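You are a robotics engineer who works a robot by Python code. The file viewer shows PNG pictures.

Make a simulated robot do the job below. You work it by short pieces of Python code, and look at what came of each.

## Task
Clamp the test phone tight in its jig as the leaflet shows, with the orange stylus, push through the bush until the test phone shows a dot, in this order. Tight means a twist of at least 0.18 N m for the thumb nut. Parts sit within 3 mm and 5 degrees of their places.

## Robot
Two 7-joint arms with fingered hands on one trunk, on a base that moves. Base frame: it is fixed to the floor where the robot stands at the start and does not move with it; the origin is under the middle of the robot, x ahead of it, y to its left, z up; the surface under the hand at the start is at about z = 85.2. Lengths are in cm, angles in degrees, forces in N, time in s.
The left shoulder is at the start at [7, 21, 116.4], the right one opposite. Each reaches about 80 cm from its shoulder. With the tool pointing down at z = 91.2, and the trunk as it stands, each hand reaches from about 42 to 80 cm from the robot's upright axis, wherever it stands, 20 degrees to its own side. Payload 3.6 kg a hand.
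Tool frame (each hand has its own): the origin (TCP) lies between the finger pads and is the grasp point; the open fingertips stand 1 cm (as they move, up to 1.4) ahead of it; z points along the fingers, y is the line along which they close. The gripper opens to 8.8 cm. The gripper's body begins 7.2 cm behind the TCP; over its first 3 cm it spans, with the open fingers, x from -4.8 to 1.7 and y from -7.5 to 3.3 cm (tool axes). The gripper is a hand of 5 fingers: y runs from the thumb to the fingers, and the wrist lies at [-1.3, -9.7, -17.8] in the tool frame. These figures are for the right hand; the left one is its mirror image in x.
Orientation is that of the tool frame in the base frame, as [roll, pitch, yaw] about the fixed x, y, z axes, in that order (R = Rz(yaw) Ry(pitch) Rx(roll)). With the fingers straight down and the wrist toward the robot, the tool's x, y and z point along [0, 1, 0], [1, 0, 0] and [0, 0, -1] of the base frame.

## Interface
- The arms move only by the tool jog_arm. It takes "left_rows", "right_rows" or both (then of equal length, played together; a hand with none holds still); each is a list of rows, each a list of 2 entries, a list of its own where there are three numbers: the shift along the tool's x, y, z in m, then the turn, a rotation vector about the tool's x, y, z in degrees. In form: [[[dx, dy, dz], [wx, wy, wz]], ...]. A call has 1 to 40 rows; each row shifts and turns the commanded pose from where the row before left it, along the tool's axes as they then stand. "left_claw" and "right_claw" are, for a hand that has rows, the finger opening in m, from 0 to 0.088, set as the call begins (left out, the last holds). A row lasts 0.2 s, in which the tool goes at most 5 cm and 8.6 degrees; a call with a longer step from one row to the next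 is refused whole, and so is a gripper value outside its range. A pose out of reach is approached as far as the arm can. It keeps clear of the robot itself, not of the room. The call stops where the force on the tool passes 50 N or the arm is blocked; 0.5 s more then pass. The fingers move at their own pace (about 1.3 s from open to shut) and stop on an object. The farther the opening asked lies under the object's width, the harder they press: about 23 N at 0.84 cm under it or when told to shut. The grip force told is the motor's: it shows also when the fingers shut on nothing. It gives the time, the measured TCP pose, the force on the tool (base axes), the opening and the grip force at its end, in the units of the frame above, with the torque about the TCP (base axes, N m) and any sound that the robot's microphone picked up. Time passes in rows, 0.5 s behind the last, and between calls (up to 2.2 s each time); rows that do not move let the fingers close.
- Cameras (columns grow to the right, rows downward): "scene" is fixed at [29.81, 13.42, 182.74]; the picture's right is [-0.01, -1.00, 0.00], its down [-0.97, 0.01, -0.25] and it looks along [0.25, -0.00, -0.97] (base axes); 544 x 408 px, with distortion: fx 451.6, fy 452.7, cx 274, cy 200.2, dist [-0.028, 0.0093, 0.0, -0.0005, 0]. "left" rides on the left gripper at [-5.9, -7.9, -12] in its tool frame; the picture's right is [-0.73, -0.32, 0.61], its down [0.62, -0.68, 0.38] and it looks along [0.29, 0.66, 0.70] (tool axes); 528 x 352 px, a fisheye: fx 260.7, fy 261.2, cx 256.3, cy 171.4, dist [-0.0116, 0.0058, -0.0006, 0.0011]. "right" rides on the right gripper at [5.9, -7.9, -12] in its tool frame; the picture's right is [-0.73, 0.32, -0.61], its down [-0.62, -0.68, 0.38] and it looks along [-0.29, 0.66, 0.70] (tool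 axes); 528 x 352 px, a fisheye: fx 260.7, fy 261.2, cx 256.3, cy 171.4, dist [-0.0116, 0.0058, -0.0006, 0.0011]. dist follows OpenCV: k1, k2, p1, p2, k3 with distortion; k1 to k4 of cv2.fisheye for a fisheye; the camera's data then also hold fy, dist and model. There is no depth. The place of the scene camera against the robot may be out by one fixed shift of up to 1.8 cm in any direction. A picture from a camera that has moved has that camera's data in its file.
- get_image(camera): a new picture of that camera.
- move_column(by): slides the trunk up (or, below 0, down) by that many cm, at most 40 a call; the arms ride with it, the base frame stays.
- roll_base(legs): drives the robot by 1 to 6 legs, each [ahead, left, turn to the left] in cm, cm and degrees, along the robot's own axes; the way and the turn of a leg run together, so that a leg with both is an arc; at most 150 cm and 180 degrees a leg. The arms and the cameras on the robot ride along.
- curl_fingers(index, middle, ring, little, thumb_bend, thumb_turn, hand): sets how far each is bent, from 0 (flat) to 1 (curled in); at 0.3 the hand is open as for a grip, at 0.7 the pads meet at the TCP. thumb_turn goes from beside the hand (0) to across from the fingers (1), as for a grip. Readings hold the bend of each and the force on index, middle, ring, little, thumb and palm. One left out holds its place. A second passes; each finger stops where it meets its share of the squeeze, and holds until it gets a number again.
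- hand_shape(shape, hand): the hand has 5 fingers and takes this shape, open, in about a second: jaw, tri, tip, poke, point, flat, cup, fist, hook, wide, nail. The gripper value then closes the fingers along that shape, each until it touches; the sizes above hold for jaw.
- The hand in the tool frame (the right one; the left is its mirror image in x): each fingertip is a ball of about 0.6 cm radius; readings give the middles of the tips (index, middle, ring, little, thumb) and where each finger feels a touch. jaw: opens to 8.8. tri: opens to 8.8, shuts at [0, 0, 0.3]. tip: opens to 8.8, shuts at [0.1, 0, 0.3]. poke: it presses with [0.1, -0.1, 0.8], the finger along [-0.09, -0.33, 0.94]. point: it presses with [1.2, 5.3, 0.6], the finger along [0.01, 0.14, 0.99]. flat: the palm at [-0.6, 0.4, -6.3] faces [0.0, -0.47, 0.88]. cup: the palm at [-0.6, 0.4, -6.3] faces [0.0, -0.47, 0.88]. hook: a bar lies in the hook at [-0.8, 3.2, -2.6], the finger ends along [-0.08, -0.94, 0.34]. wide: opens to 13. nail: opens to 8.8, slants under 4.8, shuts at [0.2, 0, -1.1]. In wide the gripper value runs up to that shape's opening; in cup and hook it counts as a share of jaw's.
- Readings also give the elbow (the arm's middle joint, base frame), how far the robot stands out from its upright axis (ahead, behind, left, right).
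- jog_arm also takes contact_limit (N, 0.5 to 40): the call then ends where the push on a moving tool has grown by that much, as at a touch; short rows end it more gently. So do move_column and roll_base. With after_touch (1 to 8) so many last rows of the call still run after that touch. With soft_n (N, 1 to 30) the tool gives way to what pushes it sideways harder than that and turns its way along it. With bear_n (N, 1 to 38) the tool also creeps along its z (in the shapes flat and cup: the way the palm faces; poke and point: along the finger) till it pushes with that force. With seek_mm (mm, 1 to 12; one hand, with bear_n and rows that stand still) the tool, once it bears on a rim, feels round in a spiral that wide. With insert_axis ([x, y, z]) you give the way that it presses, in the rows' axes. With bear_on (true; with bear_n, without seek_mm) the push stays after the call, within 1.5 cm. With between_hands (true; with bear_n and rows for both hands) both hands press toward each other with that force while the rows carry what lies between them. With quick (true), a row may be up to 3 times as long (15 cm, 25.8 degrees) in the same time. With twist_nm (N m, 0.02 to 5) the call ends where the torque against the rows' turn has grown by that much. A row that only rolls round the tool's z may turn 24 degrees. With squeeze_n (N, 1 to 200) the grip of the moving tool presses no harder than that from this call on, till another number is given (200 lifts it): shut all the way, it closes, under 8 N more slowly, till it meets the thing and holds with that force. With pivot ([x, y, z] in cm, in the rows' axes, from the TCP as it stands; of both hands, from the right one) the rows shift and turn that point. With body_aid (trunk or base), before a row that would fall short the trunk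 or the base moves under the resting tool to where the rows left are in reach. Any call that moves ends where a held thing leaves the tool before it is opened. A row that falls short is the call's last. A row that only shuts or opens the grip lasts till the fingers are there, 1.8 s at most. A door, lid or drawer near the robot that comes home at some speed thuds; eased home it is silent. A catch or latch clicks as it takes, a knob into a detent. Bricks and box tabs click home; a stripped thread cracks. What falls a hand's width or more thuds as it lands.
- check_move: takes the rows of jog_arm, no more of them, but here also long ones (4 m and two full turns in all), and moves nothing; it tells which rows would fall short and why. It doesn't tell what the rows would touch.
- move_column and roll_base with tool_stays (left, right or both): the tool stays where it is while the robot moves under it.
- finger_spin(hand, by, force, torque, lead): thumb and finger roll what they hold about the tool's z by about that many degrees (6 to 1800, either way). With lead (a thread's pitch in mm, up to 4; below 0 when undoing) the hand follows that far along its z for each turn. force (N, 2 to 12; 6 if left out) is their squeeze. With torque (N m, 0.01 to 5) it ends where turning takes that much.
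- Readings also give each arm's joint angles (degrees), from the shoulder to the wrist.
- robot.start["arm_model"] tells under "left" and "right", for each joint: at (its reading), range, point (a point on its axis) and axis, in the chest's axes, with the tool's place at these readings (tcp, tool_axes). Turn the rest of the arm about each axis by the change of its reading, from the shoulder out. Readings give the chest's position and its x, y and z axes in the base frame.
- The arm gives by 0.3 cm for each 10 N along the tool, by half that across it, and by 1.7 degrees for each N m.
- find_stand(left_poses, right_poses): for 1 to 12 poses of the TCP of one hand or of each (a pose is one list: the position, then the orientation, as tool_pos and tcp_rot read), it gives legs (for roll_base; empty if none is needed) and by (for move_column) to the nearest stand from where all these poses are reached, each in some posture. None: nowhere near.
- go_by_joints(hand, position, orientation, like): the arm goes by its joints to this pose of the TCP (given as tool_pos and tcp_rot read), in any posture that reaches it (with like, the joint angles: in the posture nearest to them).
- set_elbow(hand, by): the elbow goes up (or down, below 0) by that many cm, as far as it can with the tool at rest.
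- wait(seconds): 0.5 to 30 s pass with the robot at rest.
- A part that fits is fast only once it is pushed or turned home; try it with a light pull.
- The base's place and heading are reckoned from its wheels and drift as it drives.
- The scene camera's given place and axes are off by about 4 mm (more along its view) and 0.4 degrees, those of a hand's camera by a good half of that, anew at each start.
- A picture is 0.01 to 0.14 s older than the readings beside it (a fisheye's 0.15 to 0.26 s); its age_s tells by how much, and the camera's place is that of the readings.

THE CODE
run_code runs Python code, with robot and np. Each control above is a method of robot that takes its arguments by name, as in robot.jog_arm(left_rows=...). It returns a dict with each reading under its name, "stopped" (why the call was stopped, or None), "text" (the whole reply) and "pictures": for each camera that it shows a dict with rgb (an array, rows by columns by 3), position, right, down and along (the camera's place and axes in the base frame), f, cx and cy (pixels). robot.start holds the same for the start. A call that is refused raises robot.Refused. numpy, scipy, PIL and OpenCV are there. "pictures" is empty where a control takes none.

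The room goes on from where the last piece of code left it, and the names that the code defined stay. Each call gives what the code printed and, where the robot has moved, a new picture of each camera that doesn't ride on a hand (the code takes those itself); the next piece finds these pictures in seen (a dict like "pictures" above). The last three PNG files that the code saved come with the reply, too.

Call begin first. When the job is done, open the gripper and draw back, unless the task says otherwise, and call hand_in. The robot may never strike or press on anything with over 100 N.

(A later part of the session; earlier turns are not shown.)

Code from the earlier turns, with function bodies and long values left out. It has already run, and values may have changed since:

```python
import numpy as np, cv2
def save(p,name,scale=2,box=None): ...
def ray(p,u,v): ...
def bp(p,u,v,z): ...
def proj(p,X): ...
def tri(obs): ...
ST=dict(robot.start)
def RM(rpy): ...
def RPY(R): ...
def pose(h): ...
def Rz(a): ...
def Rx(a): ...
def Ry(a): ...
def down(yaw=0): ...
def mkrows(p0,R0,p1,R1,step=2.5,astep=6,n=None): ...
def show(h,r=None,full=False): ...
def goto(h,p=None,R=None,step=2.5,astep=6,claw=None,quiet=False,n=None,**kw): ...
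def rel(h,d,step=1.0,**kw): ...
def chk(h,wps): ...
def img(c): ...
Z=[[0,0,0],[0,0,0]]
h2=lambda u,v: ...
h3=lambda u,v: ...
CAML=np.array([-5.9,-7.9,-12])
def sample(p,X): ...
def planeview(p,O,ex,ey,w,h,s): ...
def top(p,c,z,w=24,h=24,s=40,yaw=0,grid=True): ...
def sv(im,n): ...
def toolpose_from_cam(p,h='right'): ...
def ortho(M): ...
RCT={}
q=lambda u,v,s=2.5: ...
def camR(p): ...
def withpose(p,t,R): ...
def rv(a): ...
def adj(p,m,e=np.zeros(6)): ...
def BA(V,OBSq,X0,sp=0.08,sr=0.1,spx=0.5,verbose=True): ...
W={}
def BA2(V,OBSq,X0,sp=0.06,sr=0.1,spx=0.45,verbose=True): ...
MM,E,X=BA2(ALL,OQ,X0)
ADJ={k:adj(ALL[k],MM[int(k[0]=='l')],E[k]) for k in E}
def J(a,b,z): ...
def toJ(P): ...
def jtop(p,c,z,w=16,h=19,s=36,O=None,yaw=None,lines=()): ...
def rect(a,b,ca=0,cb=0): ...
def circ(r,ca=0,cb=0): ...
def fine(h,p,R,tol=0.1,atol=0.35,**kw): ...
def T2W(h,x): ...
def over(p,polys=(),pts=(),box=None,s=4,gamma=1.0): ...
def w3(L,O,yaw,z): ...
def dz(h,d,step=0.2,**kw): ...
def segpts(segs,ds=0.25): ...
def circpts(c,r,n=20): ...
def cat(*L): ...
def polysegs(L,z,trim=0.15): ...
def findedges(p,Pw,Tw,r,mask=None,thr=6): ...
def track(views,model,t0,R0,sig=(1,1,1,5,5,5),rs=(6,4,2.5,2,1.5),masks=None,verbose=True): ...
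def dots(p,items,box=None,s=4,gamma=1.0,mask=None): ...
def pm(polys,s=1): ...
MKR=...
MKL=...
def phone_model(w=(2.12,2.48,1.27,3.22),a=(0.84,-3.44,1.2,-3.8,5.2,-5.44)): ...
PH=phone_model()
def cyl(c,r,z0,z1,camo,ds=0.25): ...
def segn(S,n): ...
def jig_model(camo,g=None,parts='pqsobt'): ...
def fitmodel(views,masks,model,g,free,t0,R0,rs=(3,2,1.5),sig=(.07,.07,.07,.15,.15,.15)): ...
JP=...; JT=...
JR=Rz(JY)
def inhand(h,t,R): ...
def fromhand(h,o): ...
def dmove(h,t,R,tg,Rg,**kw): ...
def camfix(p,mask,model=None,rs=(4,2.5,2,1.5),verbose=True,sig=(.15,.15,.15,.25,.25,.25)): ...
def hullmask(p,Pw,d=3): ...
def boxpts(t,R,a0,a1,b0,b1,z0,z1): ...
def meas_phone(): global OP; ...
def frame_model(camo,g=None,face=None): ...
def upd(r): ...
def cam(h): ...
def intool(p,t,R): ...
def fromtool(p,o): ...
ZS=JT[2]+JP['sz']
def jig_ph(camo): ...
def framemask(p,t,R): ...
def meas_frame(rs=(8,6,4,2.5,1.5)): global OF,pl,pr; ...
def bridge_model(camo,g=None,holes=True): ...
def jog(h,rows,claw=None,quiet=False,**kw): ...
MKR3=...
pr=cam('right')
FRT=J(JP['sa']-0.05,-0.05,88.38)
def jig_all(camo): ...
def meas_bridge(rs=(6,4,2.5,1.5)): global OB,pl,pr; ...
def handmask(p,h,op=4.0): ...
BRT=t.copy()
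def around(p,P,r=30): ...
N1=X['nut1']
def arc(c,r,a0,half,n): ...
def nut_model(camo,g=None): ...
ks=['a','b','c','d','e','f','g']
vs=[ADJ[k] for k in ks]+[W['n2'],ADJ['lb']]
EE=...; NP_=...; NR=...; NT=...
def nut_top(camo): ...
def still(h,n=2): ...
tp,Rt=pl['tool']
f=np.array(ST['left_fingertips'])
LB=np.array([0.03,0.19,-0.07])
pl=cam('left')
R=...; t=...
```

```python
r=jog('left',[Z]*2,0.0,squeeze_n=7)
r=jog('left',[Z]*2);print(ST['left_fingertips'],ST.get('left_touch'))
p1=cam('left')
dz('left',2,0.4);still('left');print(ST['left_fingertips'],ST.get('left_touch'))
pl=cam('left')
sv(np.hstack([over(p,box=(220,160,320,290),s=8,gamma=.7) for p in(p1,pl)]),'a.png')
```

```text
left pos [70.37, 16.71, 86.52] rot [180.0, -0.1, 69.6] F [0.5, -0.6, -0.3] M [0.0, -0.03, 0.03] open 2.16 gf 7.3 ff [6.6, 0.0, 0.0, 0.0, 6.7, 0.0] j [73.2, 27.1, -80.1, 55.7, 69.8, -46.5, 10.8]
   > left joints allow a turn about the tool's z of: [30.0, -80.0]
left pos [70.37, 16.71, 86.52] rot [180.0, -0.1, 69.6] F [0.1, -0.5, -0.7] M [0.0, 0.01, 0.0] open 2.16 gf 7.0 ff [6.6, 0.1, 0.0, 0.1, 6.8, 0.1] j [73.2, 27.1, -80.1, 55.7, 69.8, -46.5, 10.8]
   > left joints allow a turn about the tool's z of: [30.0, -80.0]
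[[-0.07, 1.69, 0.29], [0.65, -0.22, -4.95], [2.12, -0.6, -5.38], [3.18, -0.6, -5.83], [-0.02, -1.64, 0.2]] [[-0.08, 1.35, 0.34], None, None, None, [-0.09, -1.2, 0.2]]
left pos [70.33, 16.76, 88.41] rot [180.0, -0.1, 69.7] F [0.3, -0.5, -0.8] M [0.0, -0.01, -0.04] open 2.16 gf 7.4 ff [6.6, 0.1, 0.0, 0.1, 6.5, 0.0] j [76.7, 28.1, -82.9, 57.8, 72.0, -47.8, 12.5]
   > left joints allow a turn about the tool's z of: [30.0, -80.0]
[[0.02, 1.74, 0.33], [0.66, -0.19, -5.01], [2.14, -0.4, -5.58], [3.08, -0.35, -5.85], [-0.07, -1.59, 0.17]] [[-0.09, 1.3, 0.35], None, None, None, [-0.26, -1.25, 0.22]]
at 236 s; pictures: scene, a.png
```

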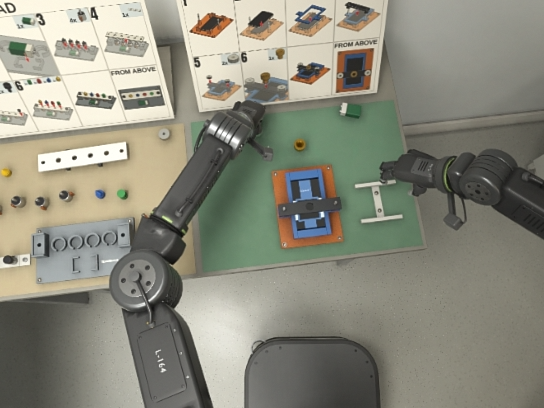

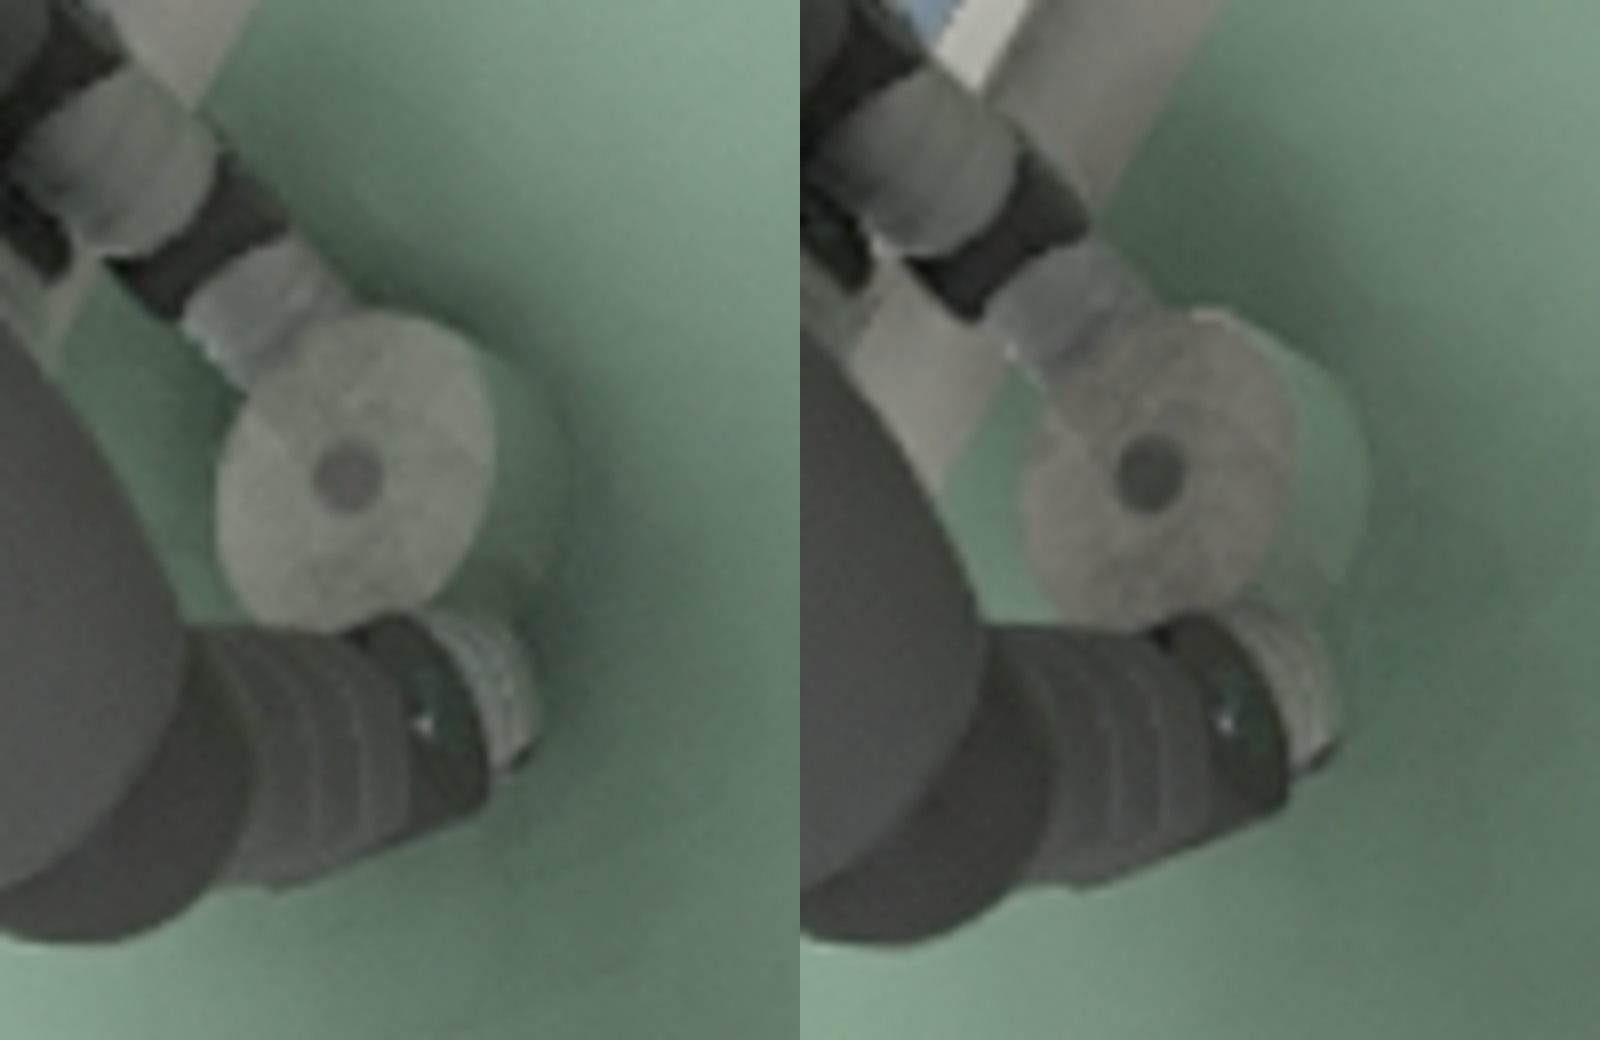

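```python
MKLN=pm([[(0,385),(135,440),(300,350),(440,298),(480,310),(600,400),(650,470),(625,520),(590,560),(610,598),(660,598),(700,590),(725,640),(660,690),(560,700),(410,625),(290,785),(280,880),(0,880)]],2.5)
t,R=track([p1],nut_top,NT+[0,0,.15],np.eye(3),sig=(.3,.3,.15,.01,.01,.01),masks=[MKLN]);ON=intool(p1,t,R);print(ON[0])
dz('left',7,1.0,quiet=True)
goto('right',[57,-15,94],down(85),quiet=True)
STUD={sg:J(JP['sa'],sg*JP['sb'],ZS) for sg in(1,-1)}
goto('left',[60,8,96],down(-30),quiet=True)
fine('left',STUD[-1]+[0,0,2.3],down(-30),step=1.5);still('left')
def jig_all(camo):
    A=jig_model(camo,parts='p');P,T=PH;k=(np.abs(P[:,1])<2.3)
    o=toJ(FRT);o[2]-=JT[2];Fp,Ft=frame_model(camo-o);k2=np.abs(Fp[:,0])>1.6
    ob=toJ(BRT);ob[2]-=JT[2];Bp,Bt=bridge_model(camo-ob);k3=(np.hypot(Bp[:,0],np.abs(Bp[:,1])-5.4)>0.5)&(Bp[:,2]>-1)
    A=cat(A,(P[k]+np.array([0.04,0.03,87.85-JT[2]]),T[k]),(Fp[k2]+o,Ft[k2]))
    # drop points hidden by the bridge
    Q=A[0];vis=np.ones(len(Q),bool)
    for zz in(0,-.7):
        s_=(ob[2]+zz-Q[:,2])/(camo[2]-Q[:,2]);H=Q+(camo-Q)*s_[:,None]-ob
        vis&=~((np.abs(H[:,0])<1.5)&(np.abs(H[:,1])<6.8))
    return cat((A[0][vis],A[1][vis]),(Bp[k3]+ob,Bt[k3]))
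def studs(camo): 
    L=[]
    for sg in(1,-1):
        c=(JP['sa'],sg*JP['sb']);L+=[segn(cyl(c,.25,4.7,JP['sz'],camo),6),circpts([*c,JP['sz']],.25,12)]
    return cat(*L)
def meas_nut(sg,dzz=0):
    global pl,pr,ON
    pl=cam('left');pr=cam('right')
    t,R=fromtool(pl,ON)
    t,R=track([pl],nut_top,t,R,sig=(.1,.1,.03,.01,.01,.01),masks=[MKLN],rs=(3,2,1.5),verbose=False);print('inhand',intool(pl,t,R)[0])
    nm=lambda p:hullmask(p,boxpts(t,R,-1.3,1.3,-1.3,1.3,-1.4,0),3)
    hm=handmask(pr,'left',1.7);o=pl
    pl=camfix(pl,MKLN|nm(pl),jig_all,rs=(5,3,2,1.5));pr=camfix(pr,MKR3|nm(pr)|hm,jig_all,rs=(5,3,2,1.5))
    dR=camR(pl)@camR(o).T;t=pl['position']+dR@(t-o['position']);R=dR@R
    print('left only: nut top - stud top',t-STUD[sg],RPY(R)[:2])
    sv(dots(pl,[(nut_top,t,R),(jig_all,JT,JR),(studs,JT,JR)],box=(200,100,440,340),s=5,gamma=.7),'a.png')
    sv(np.hstack([dots(pr,it,box=around(pr,STUD[sg]+[0,0,.7],35),s=11,gamma=.7) for it in([],[(nut_model,t,R),(jig_all,JT,JR),(studs,JT,JR)])]),'b.png')
    return t,R
t,R=meas_nut(-1)
```

```text
fit t [70.39 16.69 87.  ] rpy [ 0. -0.  0.] n 35 med px 0.24 sd [0.08 0.03 0.1  0.01 0.01 0.01]
[-0.14  0.26 -0.26]
left pos [53.05, -0.34, 93.9] rot [-179.9, -0.2, 59.8] F [0.0, 0.7, 0.2] M [-0.02, -0.05, -0.03] open 2.11 gf 3.2 ff [2.9, 0.1, 0.0, 0.1, 2.7, 0.0] j [79.7, 28.5, -85.8, 104.6, 53.0, -66.3, 50.9]
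   > left joints allow a turn about the tool's z of: [100.0, -110.0]
inhand [-0.24  0.23 -0.26]
  fit t [53.8   5.36 86.17] rpy [ 0.1  -0.16  6.82] n 224 med px 0.14 sd [0.01 0.01 0.03 0.16 0.15 0.1 ]
  fit t [53.67  5.32 86.11] rpy [0.03 0.02 6.77] n 260 med px 0.13 sd [0.01 0.05 0.03 0.19 0.14 0.14]
left only: nut top - stud top [-0.05 -0.49  2.49] [-0.07  0.2 ]
at 246 s; pictures: scene, a.png, b.png
```

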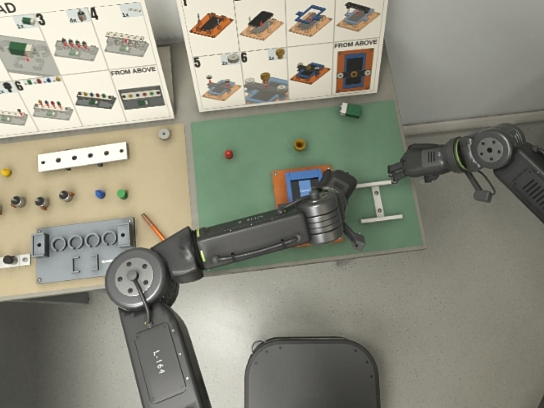

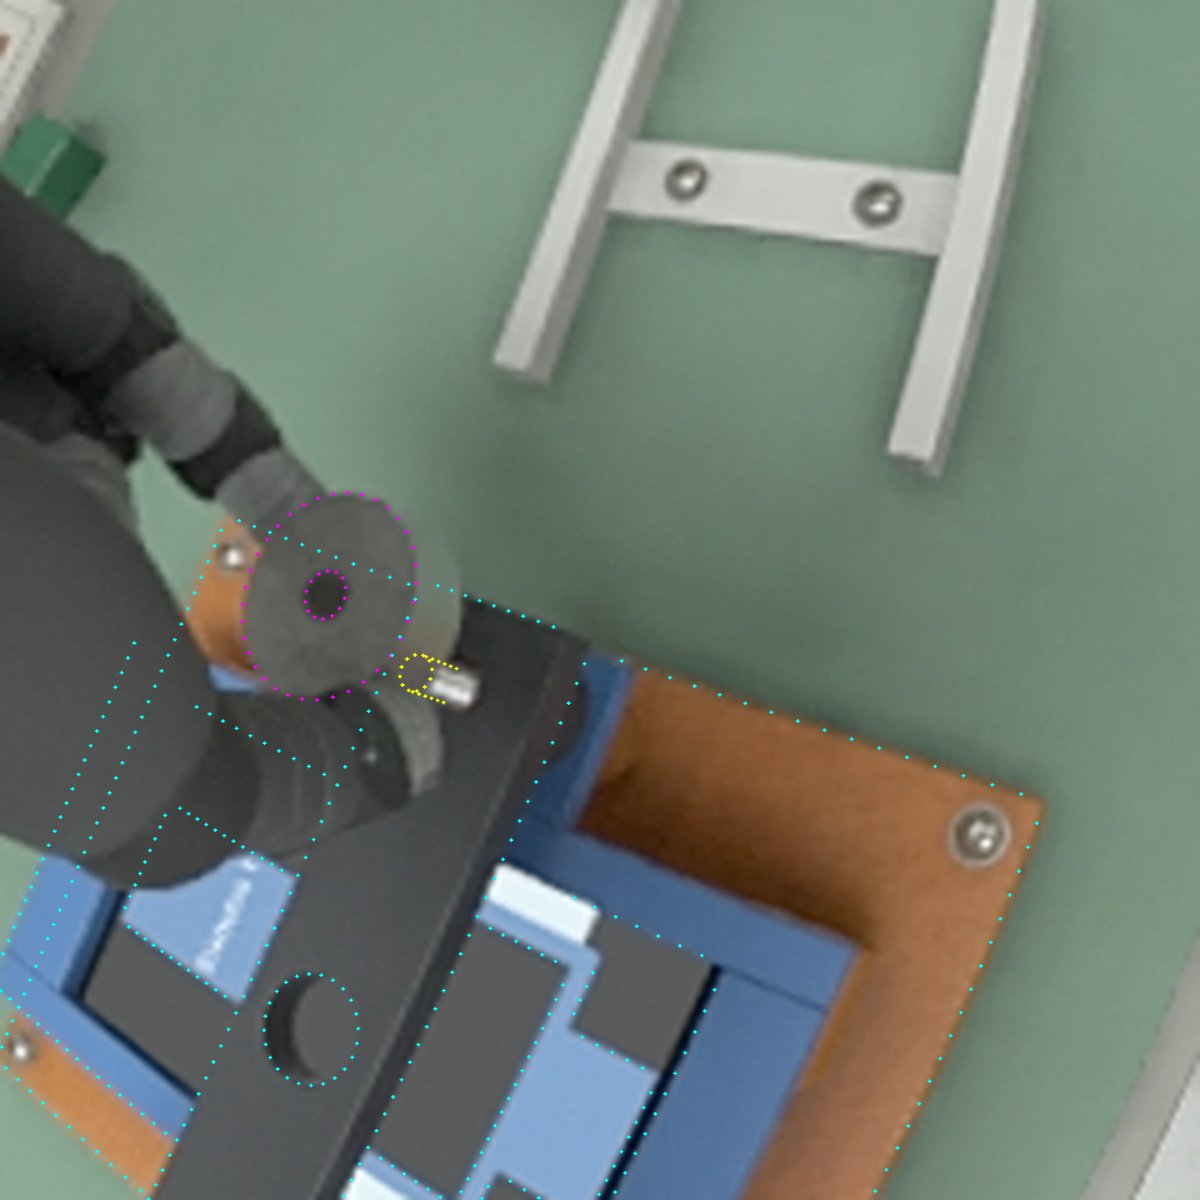

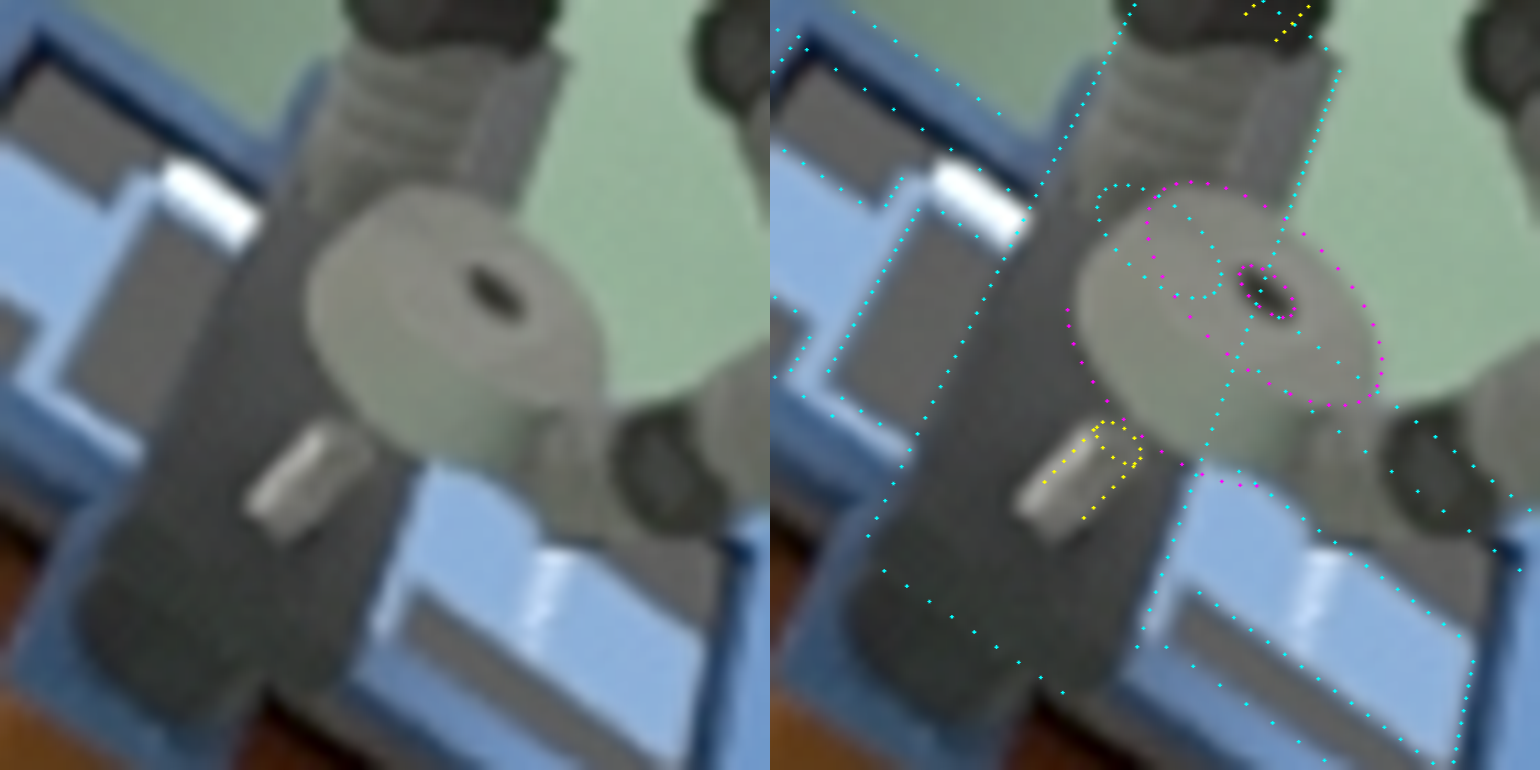

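```python
ON=(np.array([-0.24,0.23,-0.26]),ON[1])
def hole_tri(t):
    P,T=circpts([0,0,0],NP_['hr'],20)
    t2,_=track([pl,pr],(P,T),t,np.eye(3),sig=(.2,.2,.2,.01,.01,.01),rs=(2,1.5,1.2),verbose=False);return t2
print(hole_tri(t)-STUD[-1])
rel('left',[0.05,0.49,-0.75],step=0.25);still('left')
print(ST['left_fingertips'],ST.get('left_touch'))
t,R=meas_nut(-1);print(hole_tri(t)-STUD[-1])
```

```text
[-0.03 -0.49  2.45]
left pos [53.09, -0.09, 93.14] rot [-179.9, -0.1, 59.8] F [-0.3, -0.3, -0.5] M [-0.01, -0.01, 0.02] open 2.11 gf 2.9 ff [2.9, 0.1, 0.0, 0.0, 2.8, 0.0] j [78.8, 29.1, -86.1, 104.7, 52.1, -65.6, 50.8]
   > left joints allow a turn about the tool's z of: [100.0, -110.0]
[[-0.13, 1.73, 0.36], [0.71, -0.25, -4.59], [2.08, -0.48, -5.23], [3.1, -0.55, -5.54], [-0.05, -1.71, 0.24]] [[-0.16, 1.3, 0.24], None, None, None, [-0.22, -1.19, 0.28]]
inhand [-0.24  0.23 -0.26]
  fit t [53.72  5.42 86.15] rpy [ 0.05 -0.02  6.83] n 221 med px 0.14 sd [0.01 0.01 0.02 0.16 0.16 0.1 ]
  fit t [53.67  5.31 86.11] rpy [0.04 0.01 6.74] n 243 med px 0.12 sd [0.01 0.05 0.03 0.19 0.14 0.14]
left only: nut top - stud top [-0.04 -0.1   1.71] [-0.13  0.18]
[-0.   -0.09  1.67]
at 247 s; pictures: scene, a.png, b.png
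```

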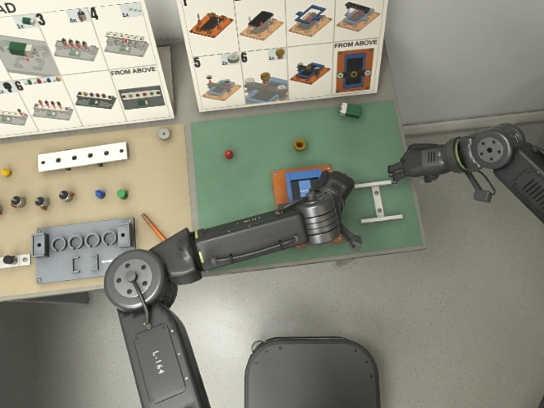

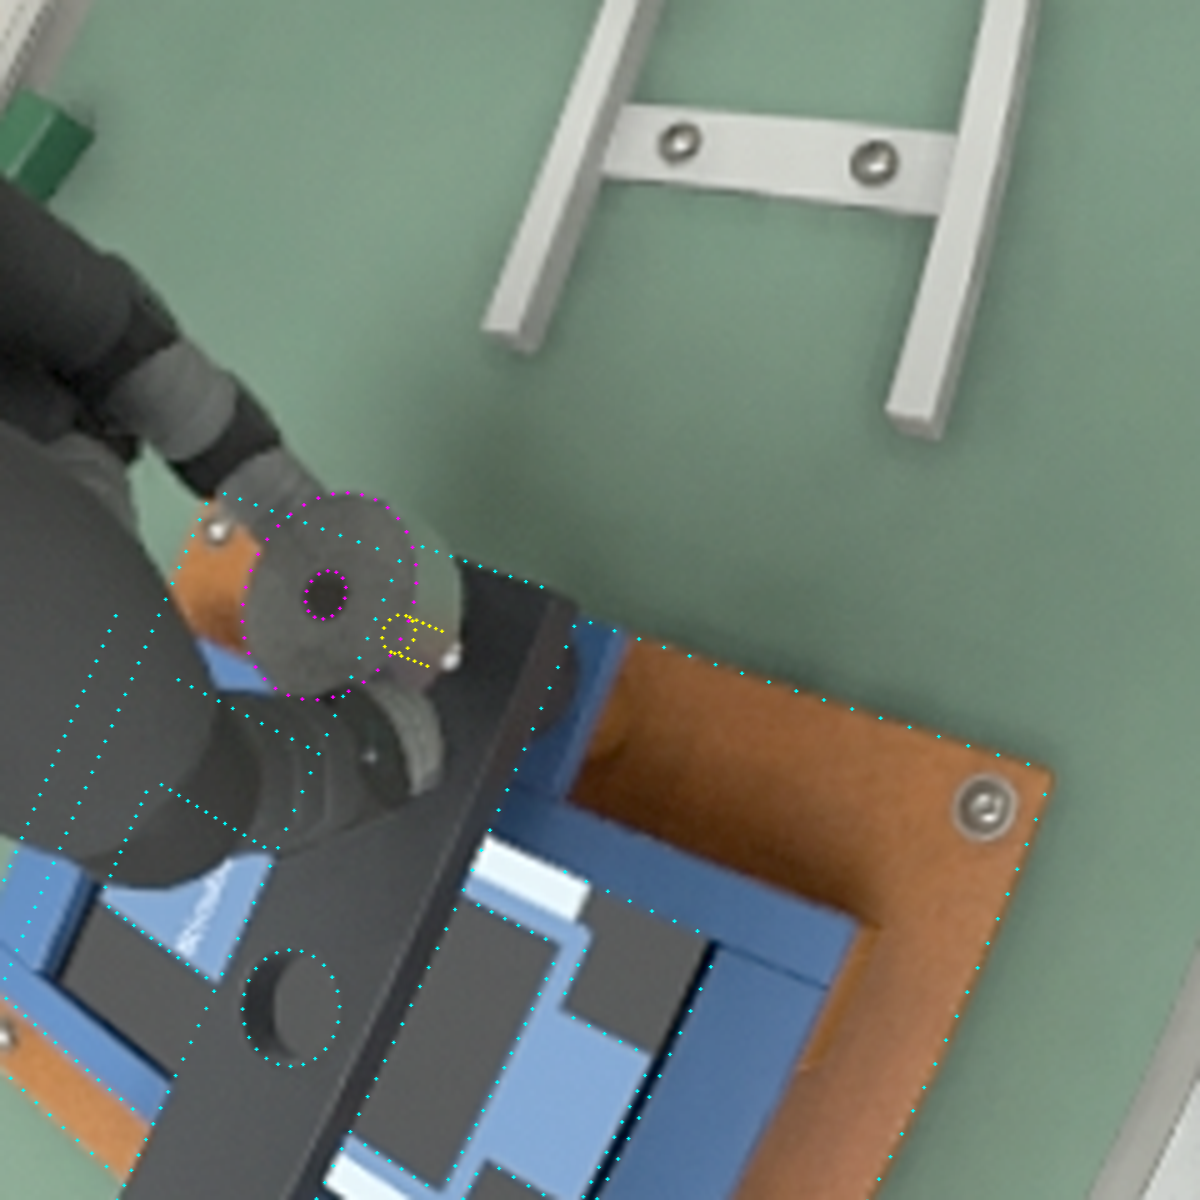

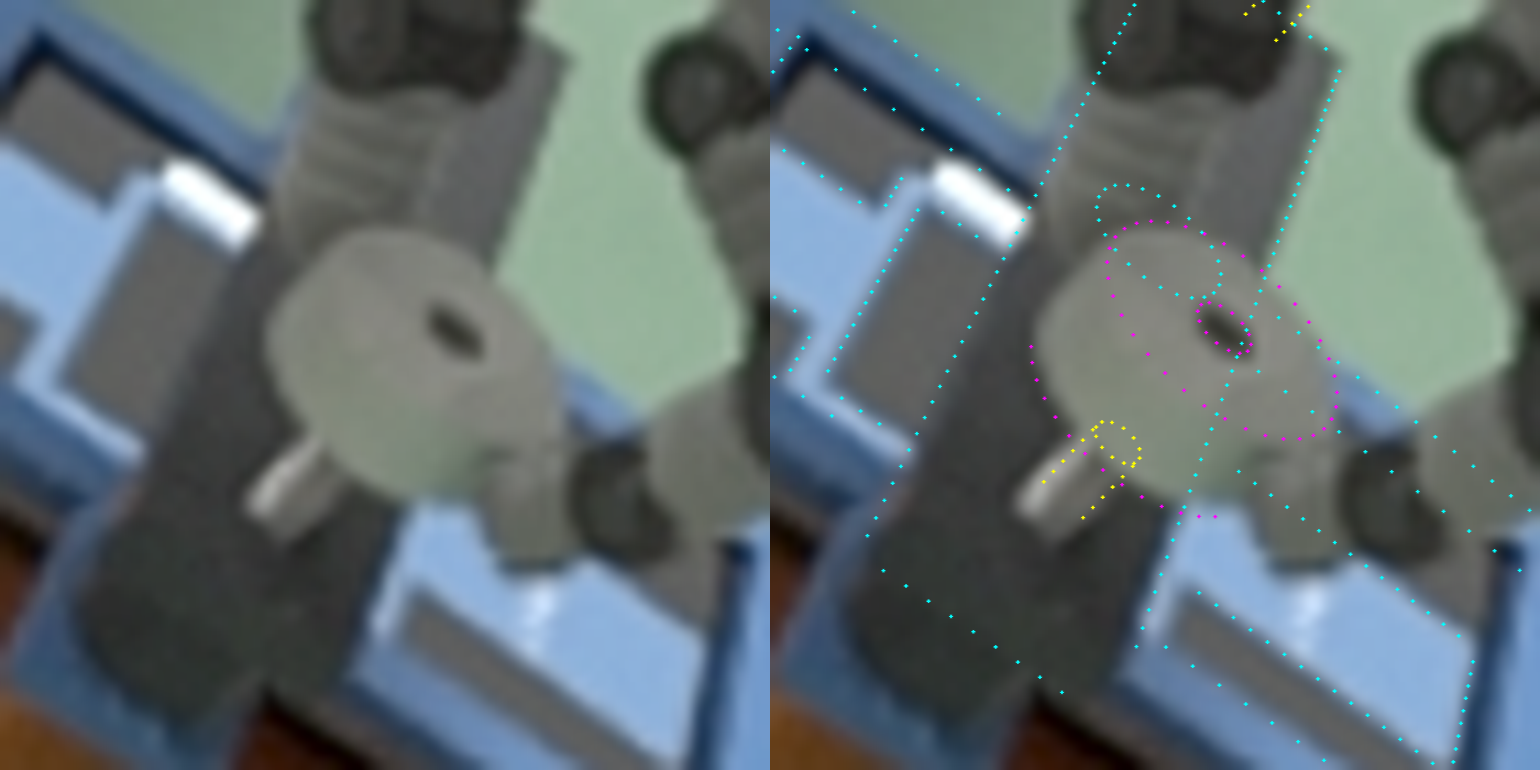

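```python
rel('left',[0.0,0.11,0],quiet=True);still('left')
t,R=meas_nut(-1);print(hole_tri(t)-STUD[-1])
r=dz('left',-0.9,0.05,contact_limit=1.8);still('left',3);print(ST['left_mean force'],ST['left_fingertips'],ST.get('left_touch'))
t,R=meas_nut(-1);print(hole_tri(t)-STUD[-1])
```

```text
inhand [-0.24  0.23 -0.26]
  fit t [53.61  5.27 86.17] rpy [ 0.07 -0.02  6.81] n 228 med px 0.13 sd [0.01 0.01 0.02 0.15 0.15 0.1 ]
  fit t [53.67  5.32 86.11] rpy [0.06 0.   6.74] n 247 med px 0.11 sd [0.01 0.05 0.03 0.19 0.14 0.14]
left only: nut top - stud top [-0.03  0.05  1.75] [-0.14  0.18]
[-0.01  0.06  1.71]
left pos [53.1, 0.07, 92.25] rot [-180.0, -0.2, 59.8] F [0.2, -0.2, -0.2] M [0.03, -0.04, -0.01] open 2.15 gf 3.1 ff [2.9, 0.0, 0.0, 0.1, 2.5, 0.0] j [77.7, 29.3, -86.5, 104.5, 51.0, -64.8, 50.9] STOPPED: stopped in row 18 (left hand): the force on the tool changed by as much as was asked; the commanded pose now lies on the row's line, as far along as the tool got
   > left joints allow a turn about the tool's z of: [100.0, -110.0]
   > stopped in row 18 (left hand): the force on the tool changed by as much as was asked; the commanded pose now lies on the row's line, as far along as the tool got
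[0.14, -0.19, -0.59] [[-0.13, 1.73, 0.36], [0.71, -0.25, -4.59], [2.08, -0.48, -5.23], [3.1, -0.55, -5.54], [-0.05, -1.71, 0.24]] [[-0.14, 1.28, 0.31], None, None, None, [-0.15, -1.2, 0.23]]
inhand [-0.31  0.21 -0.26]
  fit t [53.77  5.29 86.09] rpy [ 0.1  -0.08  6.75] n 219 med px 0.14 sd [0.01 0.01 0.02 0.15 0.15 0.1 ]
  fit t [53.67  5.32 86.11] rpy [ 0.07 -0.    6.73] n 240 med px 0.11 sd [0.01 0.05 0.03 0.19 0.14 0.15]
left only: nut top - stud top [-0.09 -0.01  0.8 ] [-0.13  0.19]
[-0.03 -0.    0.72]
at 254 s; pictures: scene, a.png, b.png
```

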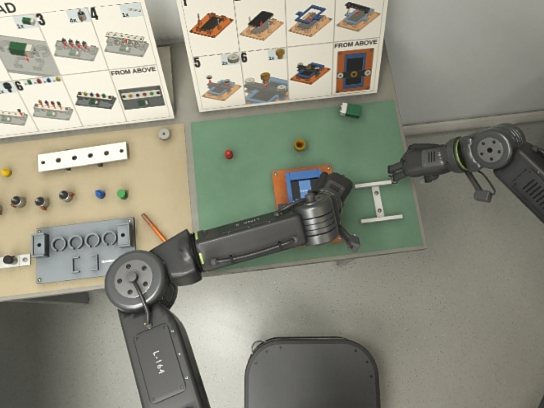

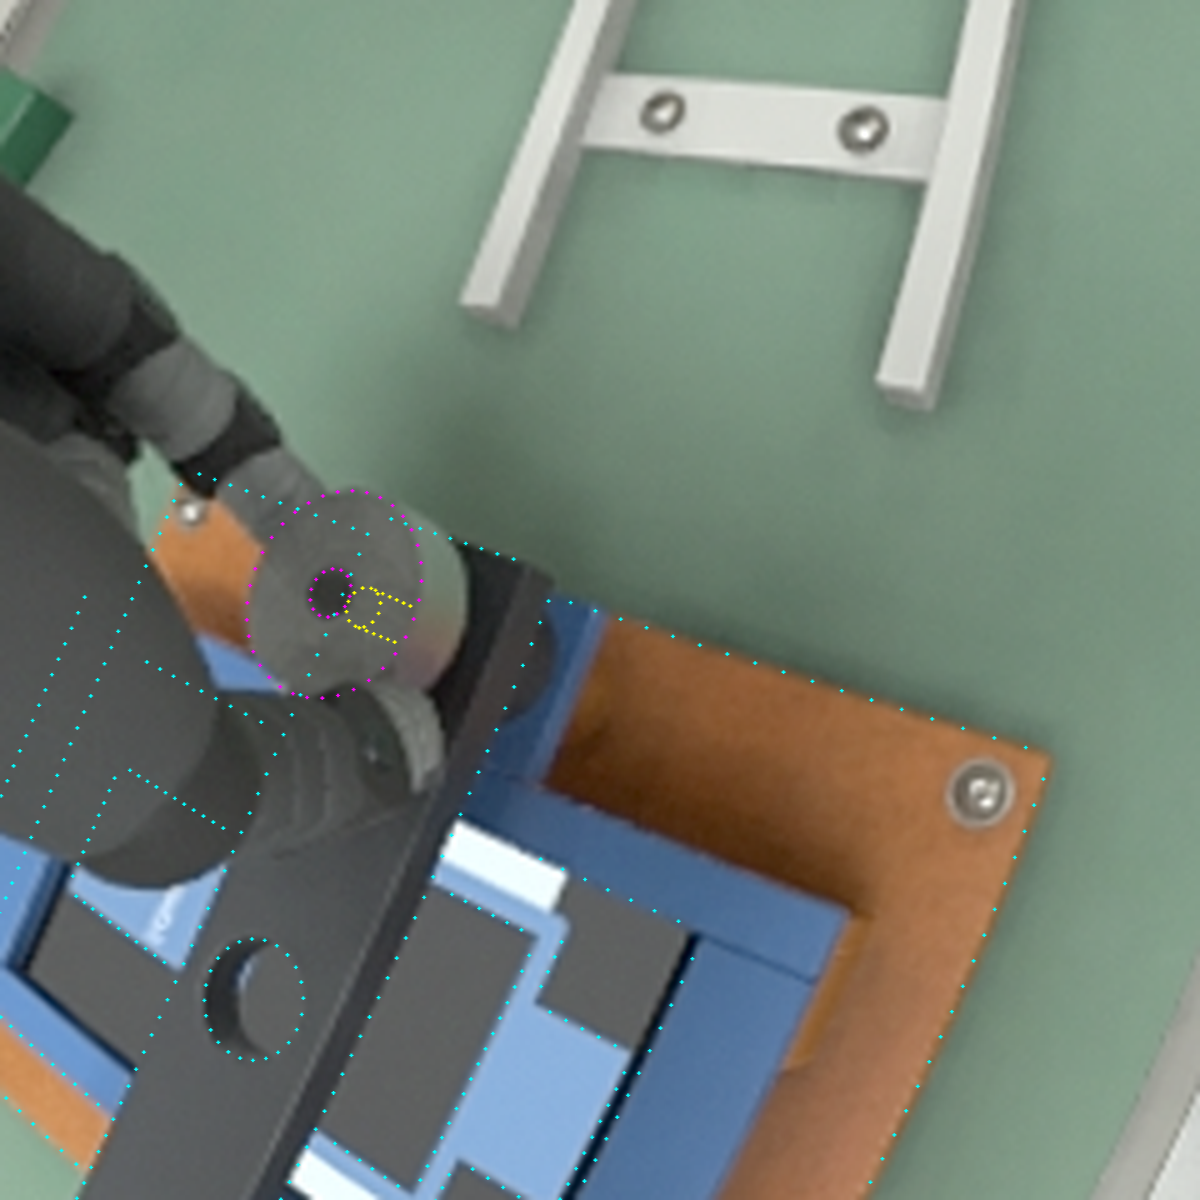

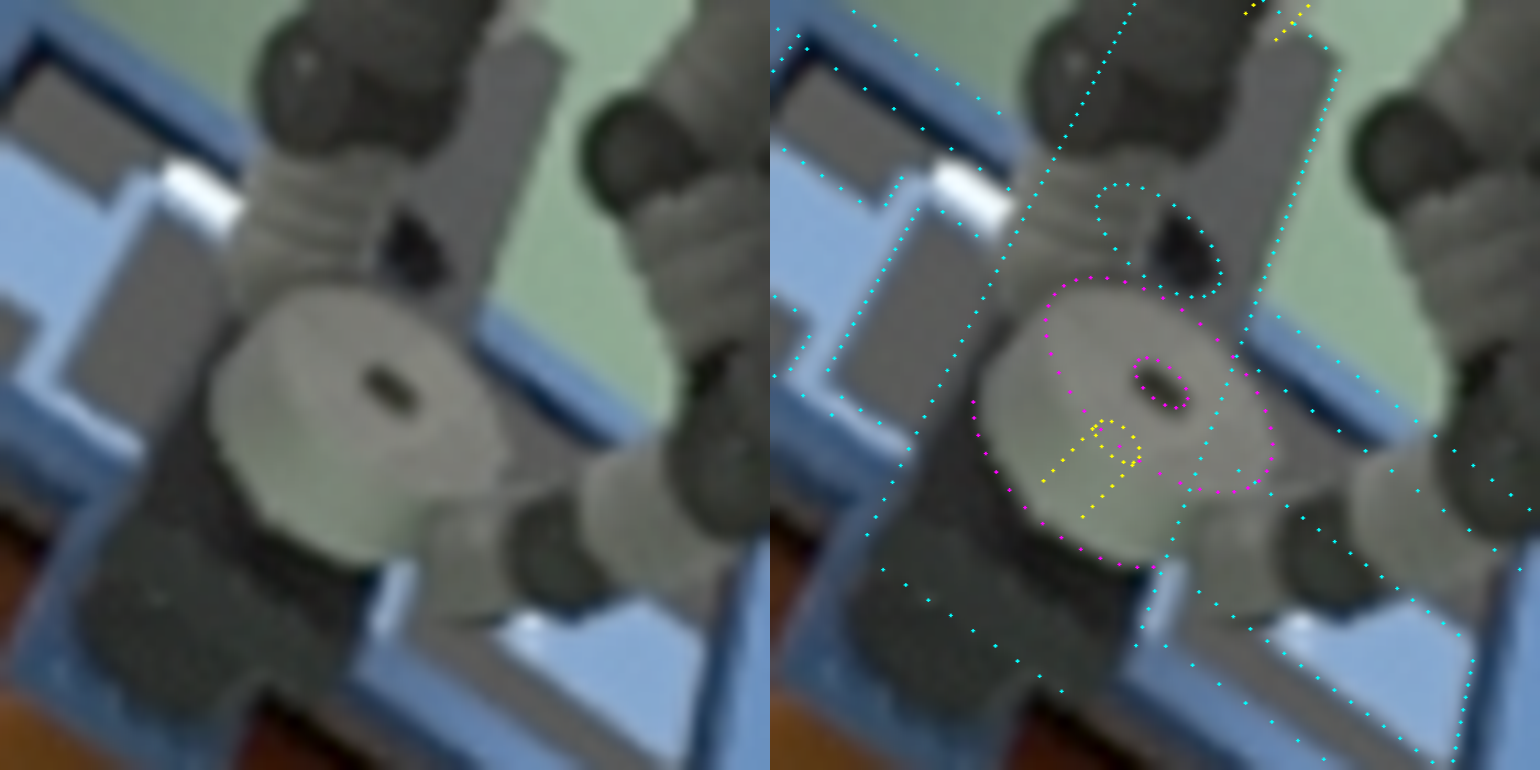

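```python
r=dz('left',-0.35,0.04,contact_limit=2.5);still('left',3);print(ST['left_mean force'],ST['left_fingertips'],ST.get('left_touch'))
ON=(np.array([-0.3,0.21,-0.26]),ON[1])
t,R=meas_nut(-1);print(hole_tri(t)-STUD[-1])
```

```text
left pos [53.11, 0.15, 92.04] rot [-180.0, -0.1, 59.7] F [1.1, -0.9, 0.3] M [-0.03, -0.02, -0.05] open 2.11 gf 6.5 ff [5.8, 0.0, 0.1, 0.1, 4.8, 0.0] j [77.6, 29.4, -86.5, 104.6, 50.8, -64.8, 50.9] STOPPED: stopped in row 9 (left hand): the force on the tool changed by as much as was asked; the commanded pose now lies on the row's line, as far along as the tool got
   > left joints allow a turn about the tool's z of: [100.0, -110.0]
   > stopped in row 9 (left hand): the force on the tool changed by as much as was asked; the commanded pose now lies on the row's line, as far along as the tool got
[1.57, -1.16, 1.41] [[0.03, 1.74, 0.27], [0.8, -0.16, -4.95], [2.09, -0.29, -5.37], [3.03, -0.5, -5.87], [0.02, -1.53, 0.26]] [[-0.07, 1.44, 0.25], None, None, None, [-0.24, -1.12, 0.21]]
inhand [-0.24  0.35 -0.27]
  fit t [53.8   5.38 86.12] rpy [ 0.09 -0.09  6.81] n 218 med px 0.14 sd [0.01 0.01 0.02 0.15 0.15 0.1 ]
  fit t [53.67  5.33 86.11] rpy [ 0.08 -0.03  6.71] n 243 med px 0.11 sd [0.01 0.05 0.03 0.19 0.14 0.15]
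left only: nut top - stud top [-0.02 -0.    0.68] [-0.13  0.12]
[-0.05 -0.    0.73]
at 257 s; pictures: scene, a.png, b.png
```

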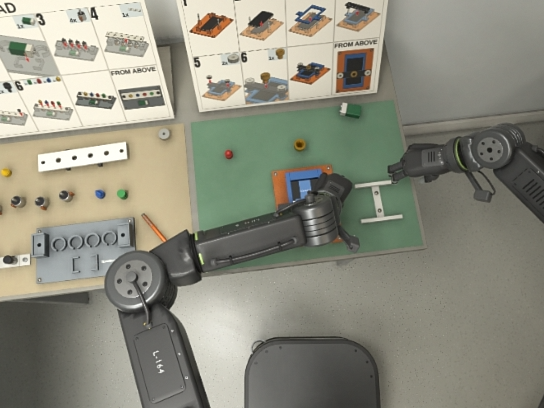

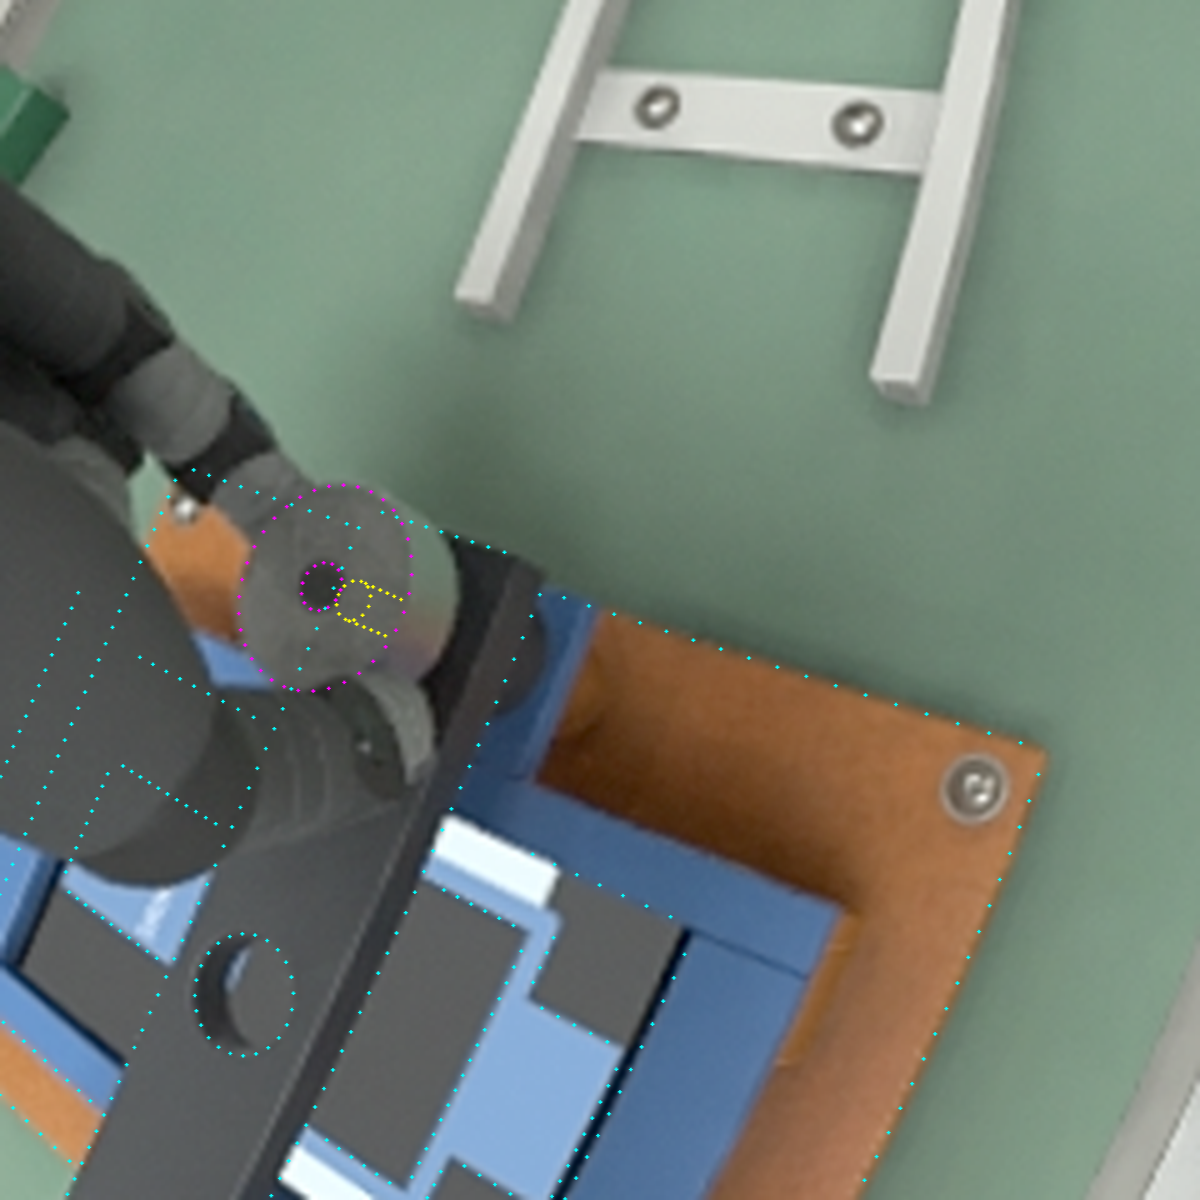

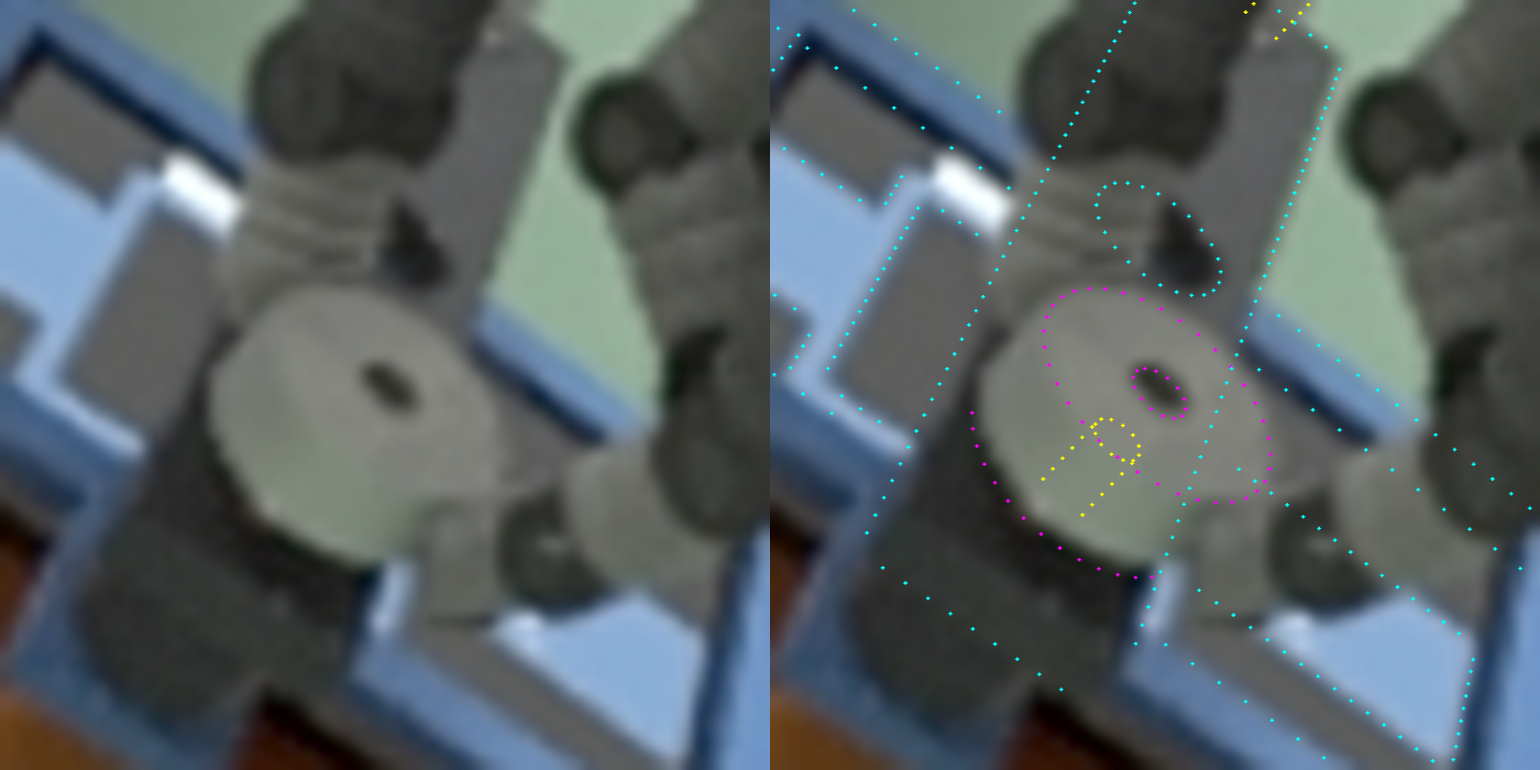

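```python
def tshift(h,d,**kw): return jog(h,[[(np.array(d)/200).tolist(),[0,0,0]]]*2,**kw)
r=jog('left',[Z]*3,0.034)
t,R=meas_nut(-1);print(hole_tri(t)-STUD[-1])
def recentre(sg):
    global ON
    th=hole_tri(t)
    # nut in the tool frame, from the jig-fixed camera
    o=cam('left');x=TOOLOF(pl,th);return x
def TOOLOF(pfix,P):
    # pfix: jig-fixed copy of an adjusted picture; returns P in tool axes
    Rc=camR(pfix);Rraw=Rc@rv(MM[1][3:]).T;Rt=Rraw@RCT['left'].T
    tp=pfix['position']-Rraw@MM[1][:3]-Rt@CAML
    return Rt.T@(P-tp)
x=TOOLOF(pl,hole_tri(t))-LB;print('nut in tool',x)
tshift('left',[x[0],x[1],0],quiet=True);still('left')
ON=(LB+[0,0,x[2]],ON[1])
t,R=meas_nut(-1);x=TOOLOF(pl,hole_tri(t))-LB;print('nut in tool',x,hole_tri(t)-STUD[-1])
```

```text
left pos [52.93, 0.27, 91.98] rot [-179.9, -0.1, 59.9] F [-0.2, 0.1, 0.4] M [0.04, 0.03, 0.03] open 3.19 gf 0.0 ff [0.0, 0.1, 0.0, 0.1, 0.0, 0.0] j [77.5, 29.4, -86.5, 104.7, 50.7, -64.9, 51.1]
   > left joints allow a turn about the tool's z of: [100.0, -110.0]
inhand [-0.21  0.38 -0.28]
  fit t [53.8   5.36 86.12] rpy [ 0.06 -0.12  6.78] n 215 med px 0.14 sd [0.01 0.01 0.02 0.15 0.15 0.1 ]
  fit t [53.67  5.32 86.1 ] rpy [ 0.06 -0.04  6.74] n 241 med px 0.12 sd [0.01 0.05 0.03 0.19 0.14 0.15]
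left only: nut top - stud top [-0.02 -0.    0.69] [-0.1  0.2]
[-0.03 -0.01  0.73]
nut in tool [-0.25  0.19 -0.24]
inhand [ 0.16  0.23 -0.32]
  fit t [53.72  5.33 86.17] rpy [ 0.02 -0.07  6.78] n 213 med px 0.16 sd [0.01 0.01 0.02 0.16 0.14 0.1 ]
  fit t [53.67  5.3  86.1 ] rpy [ 0.03 -0.01  6.74] n 222 med px 0.12 sd [0.01 0.05 0.03 0.19 0.15 0.15]
left only: nut top - stud top [ 0.05 -0.02  0.62] [-0.07  0.22]
nut in tool [ 0.09 -0.03 -0.35] [-0.03 -0.01  0.72]
at 260 s; pictures: scene, a.png, b.png
```

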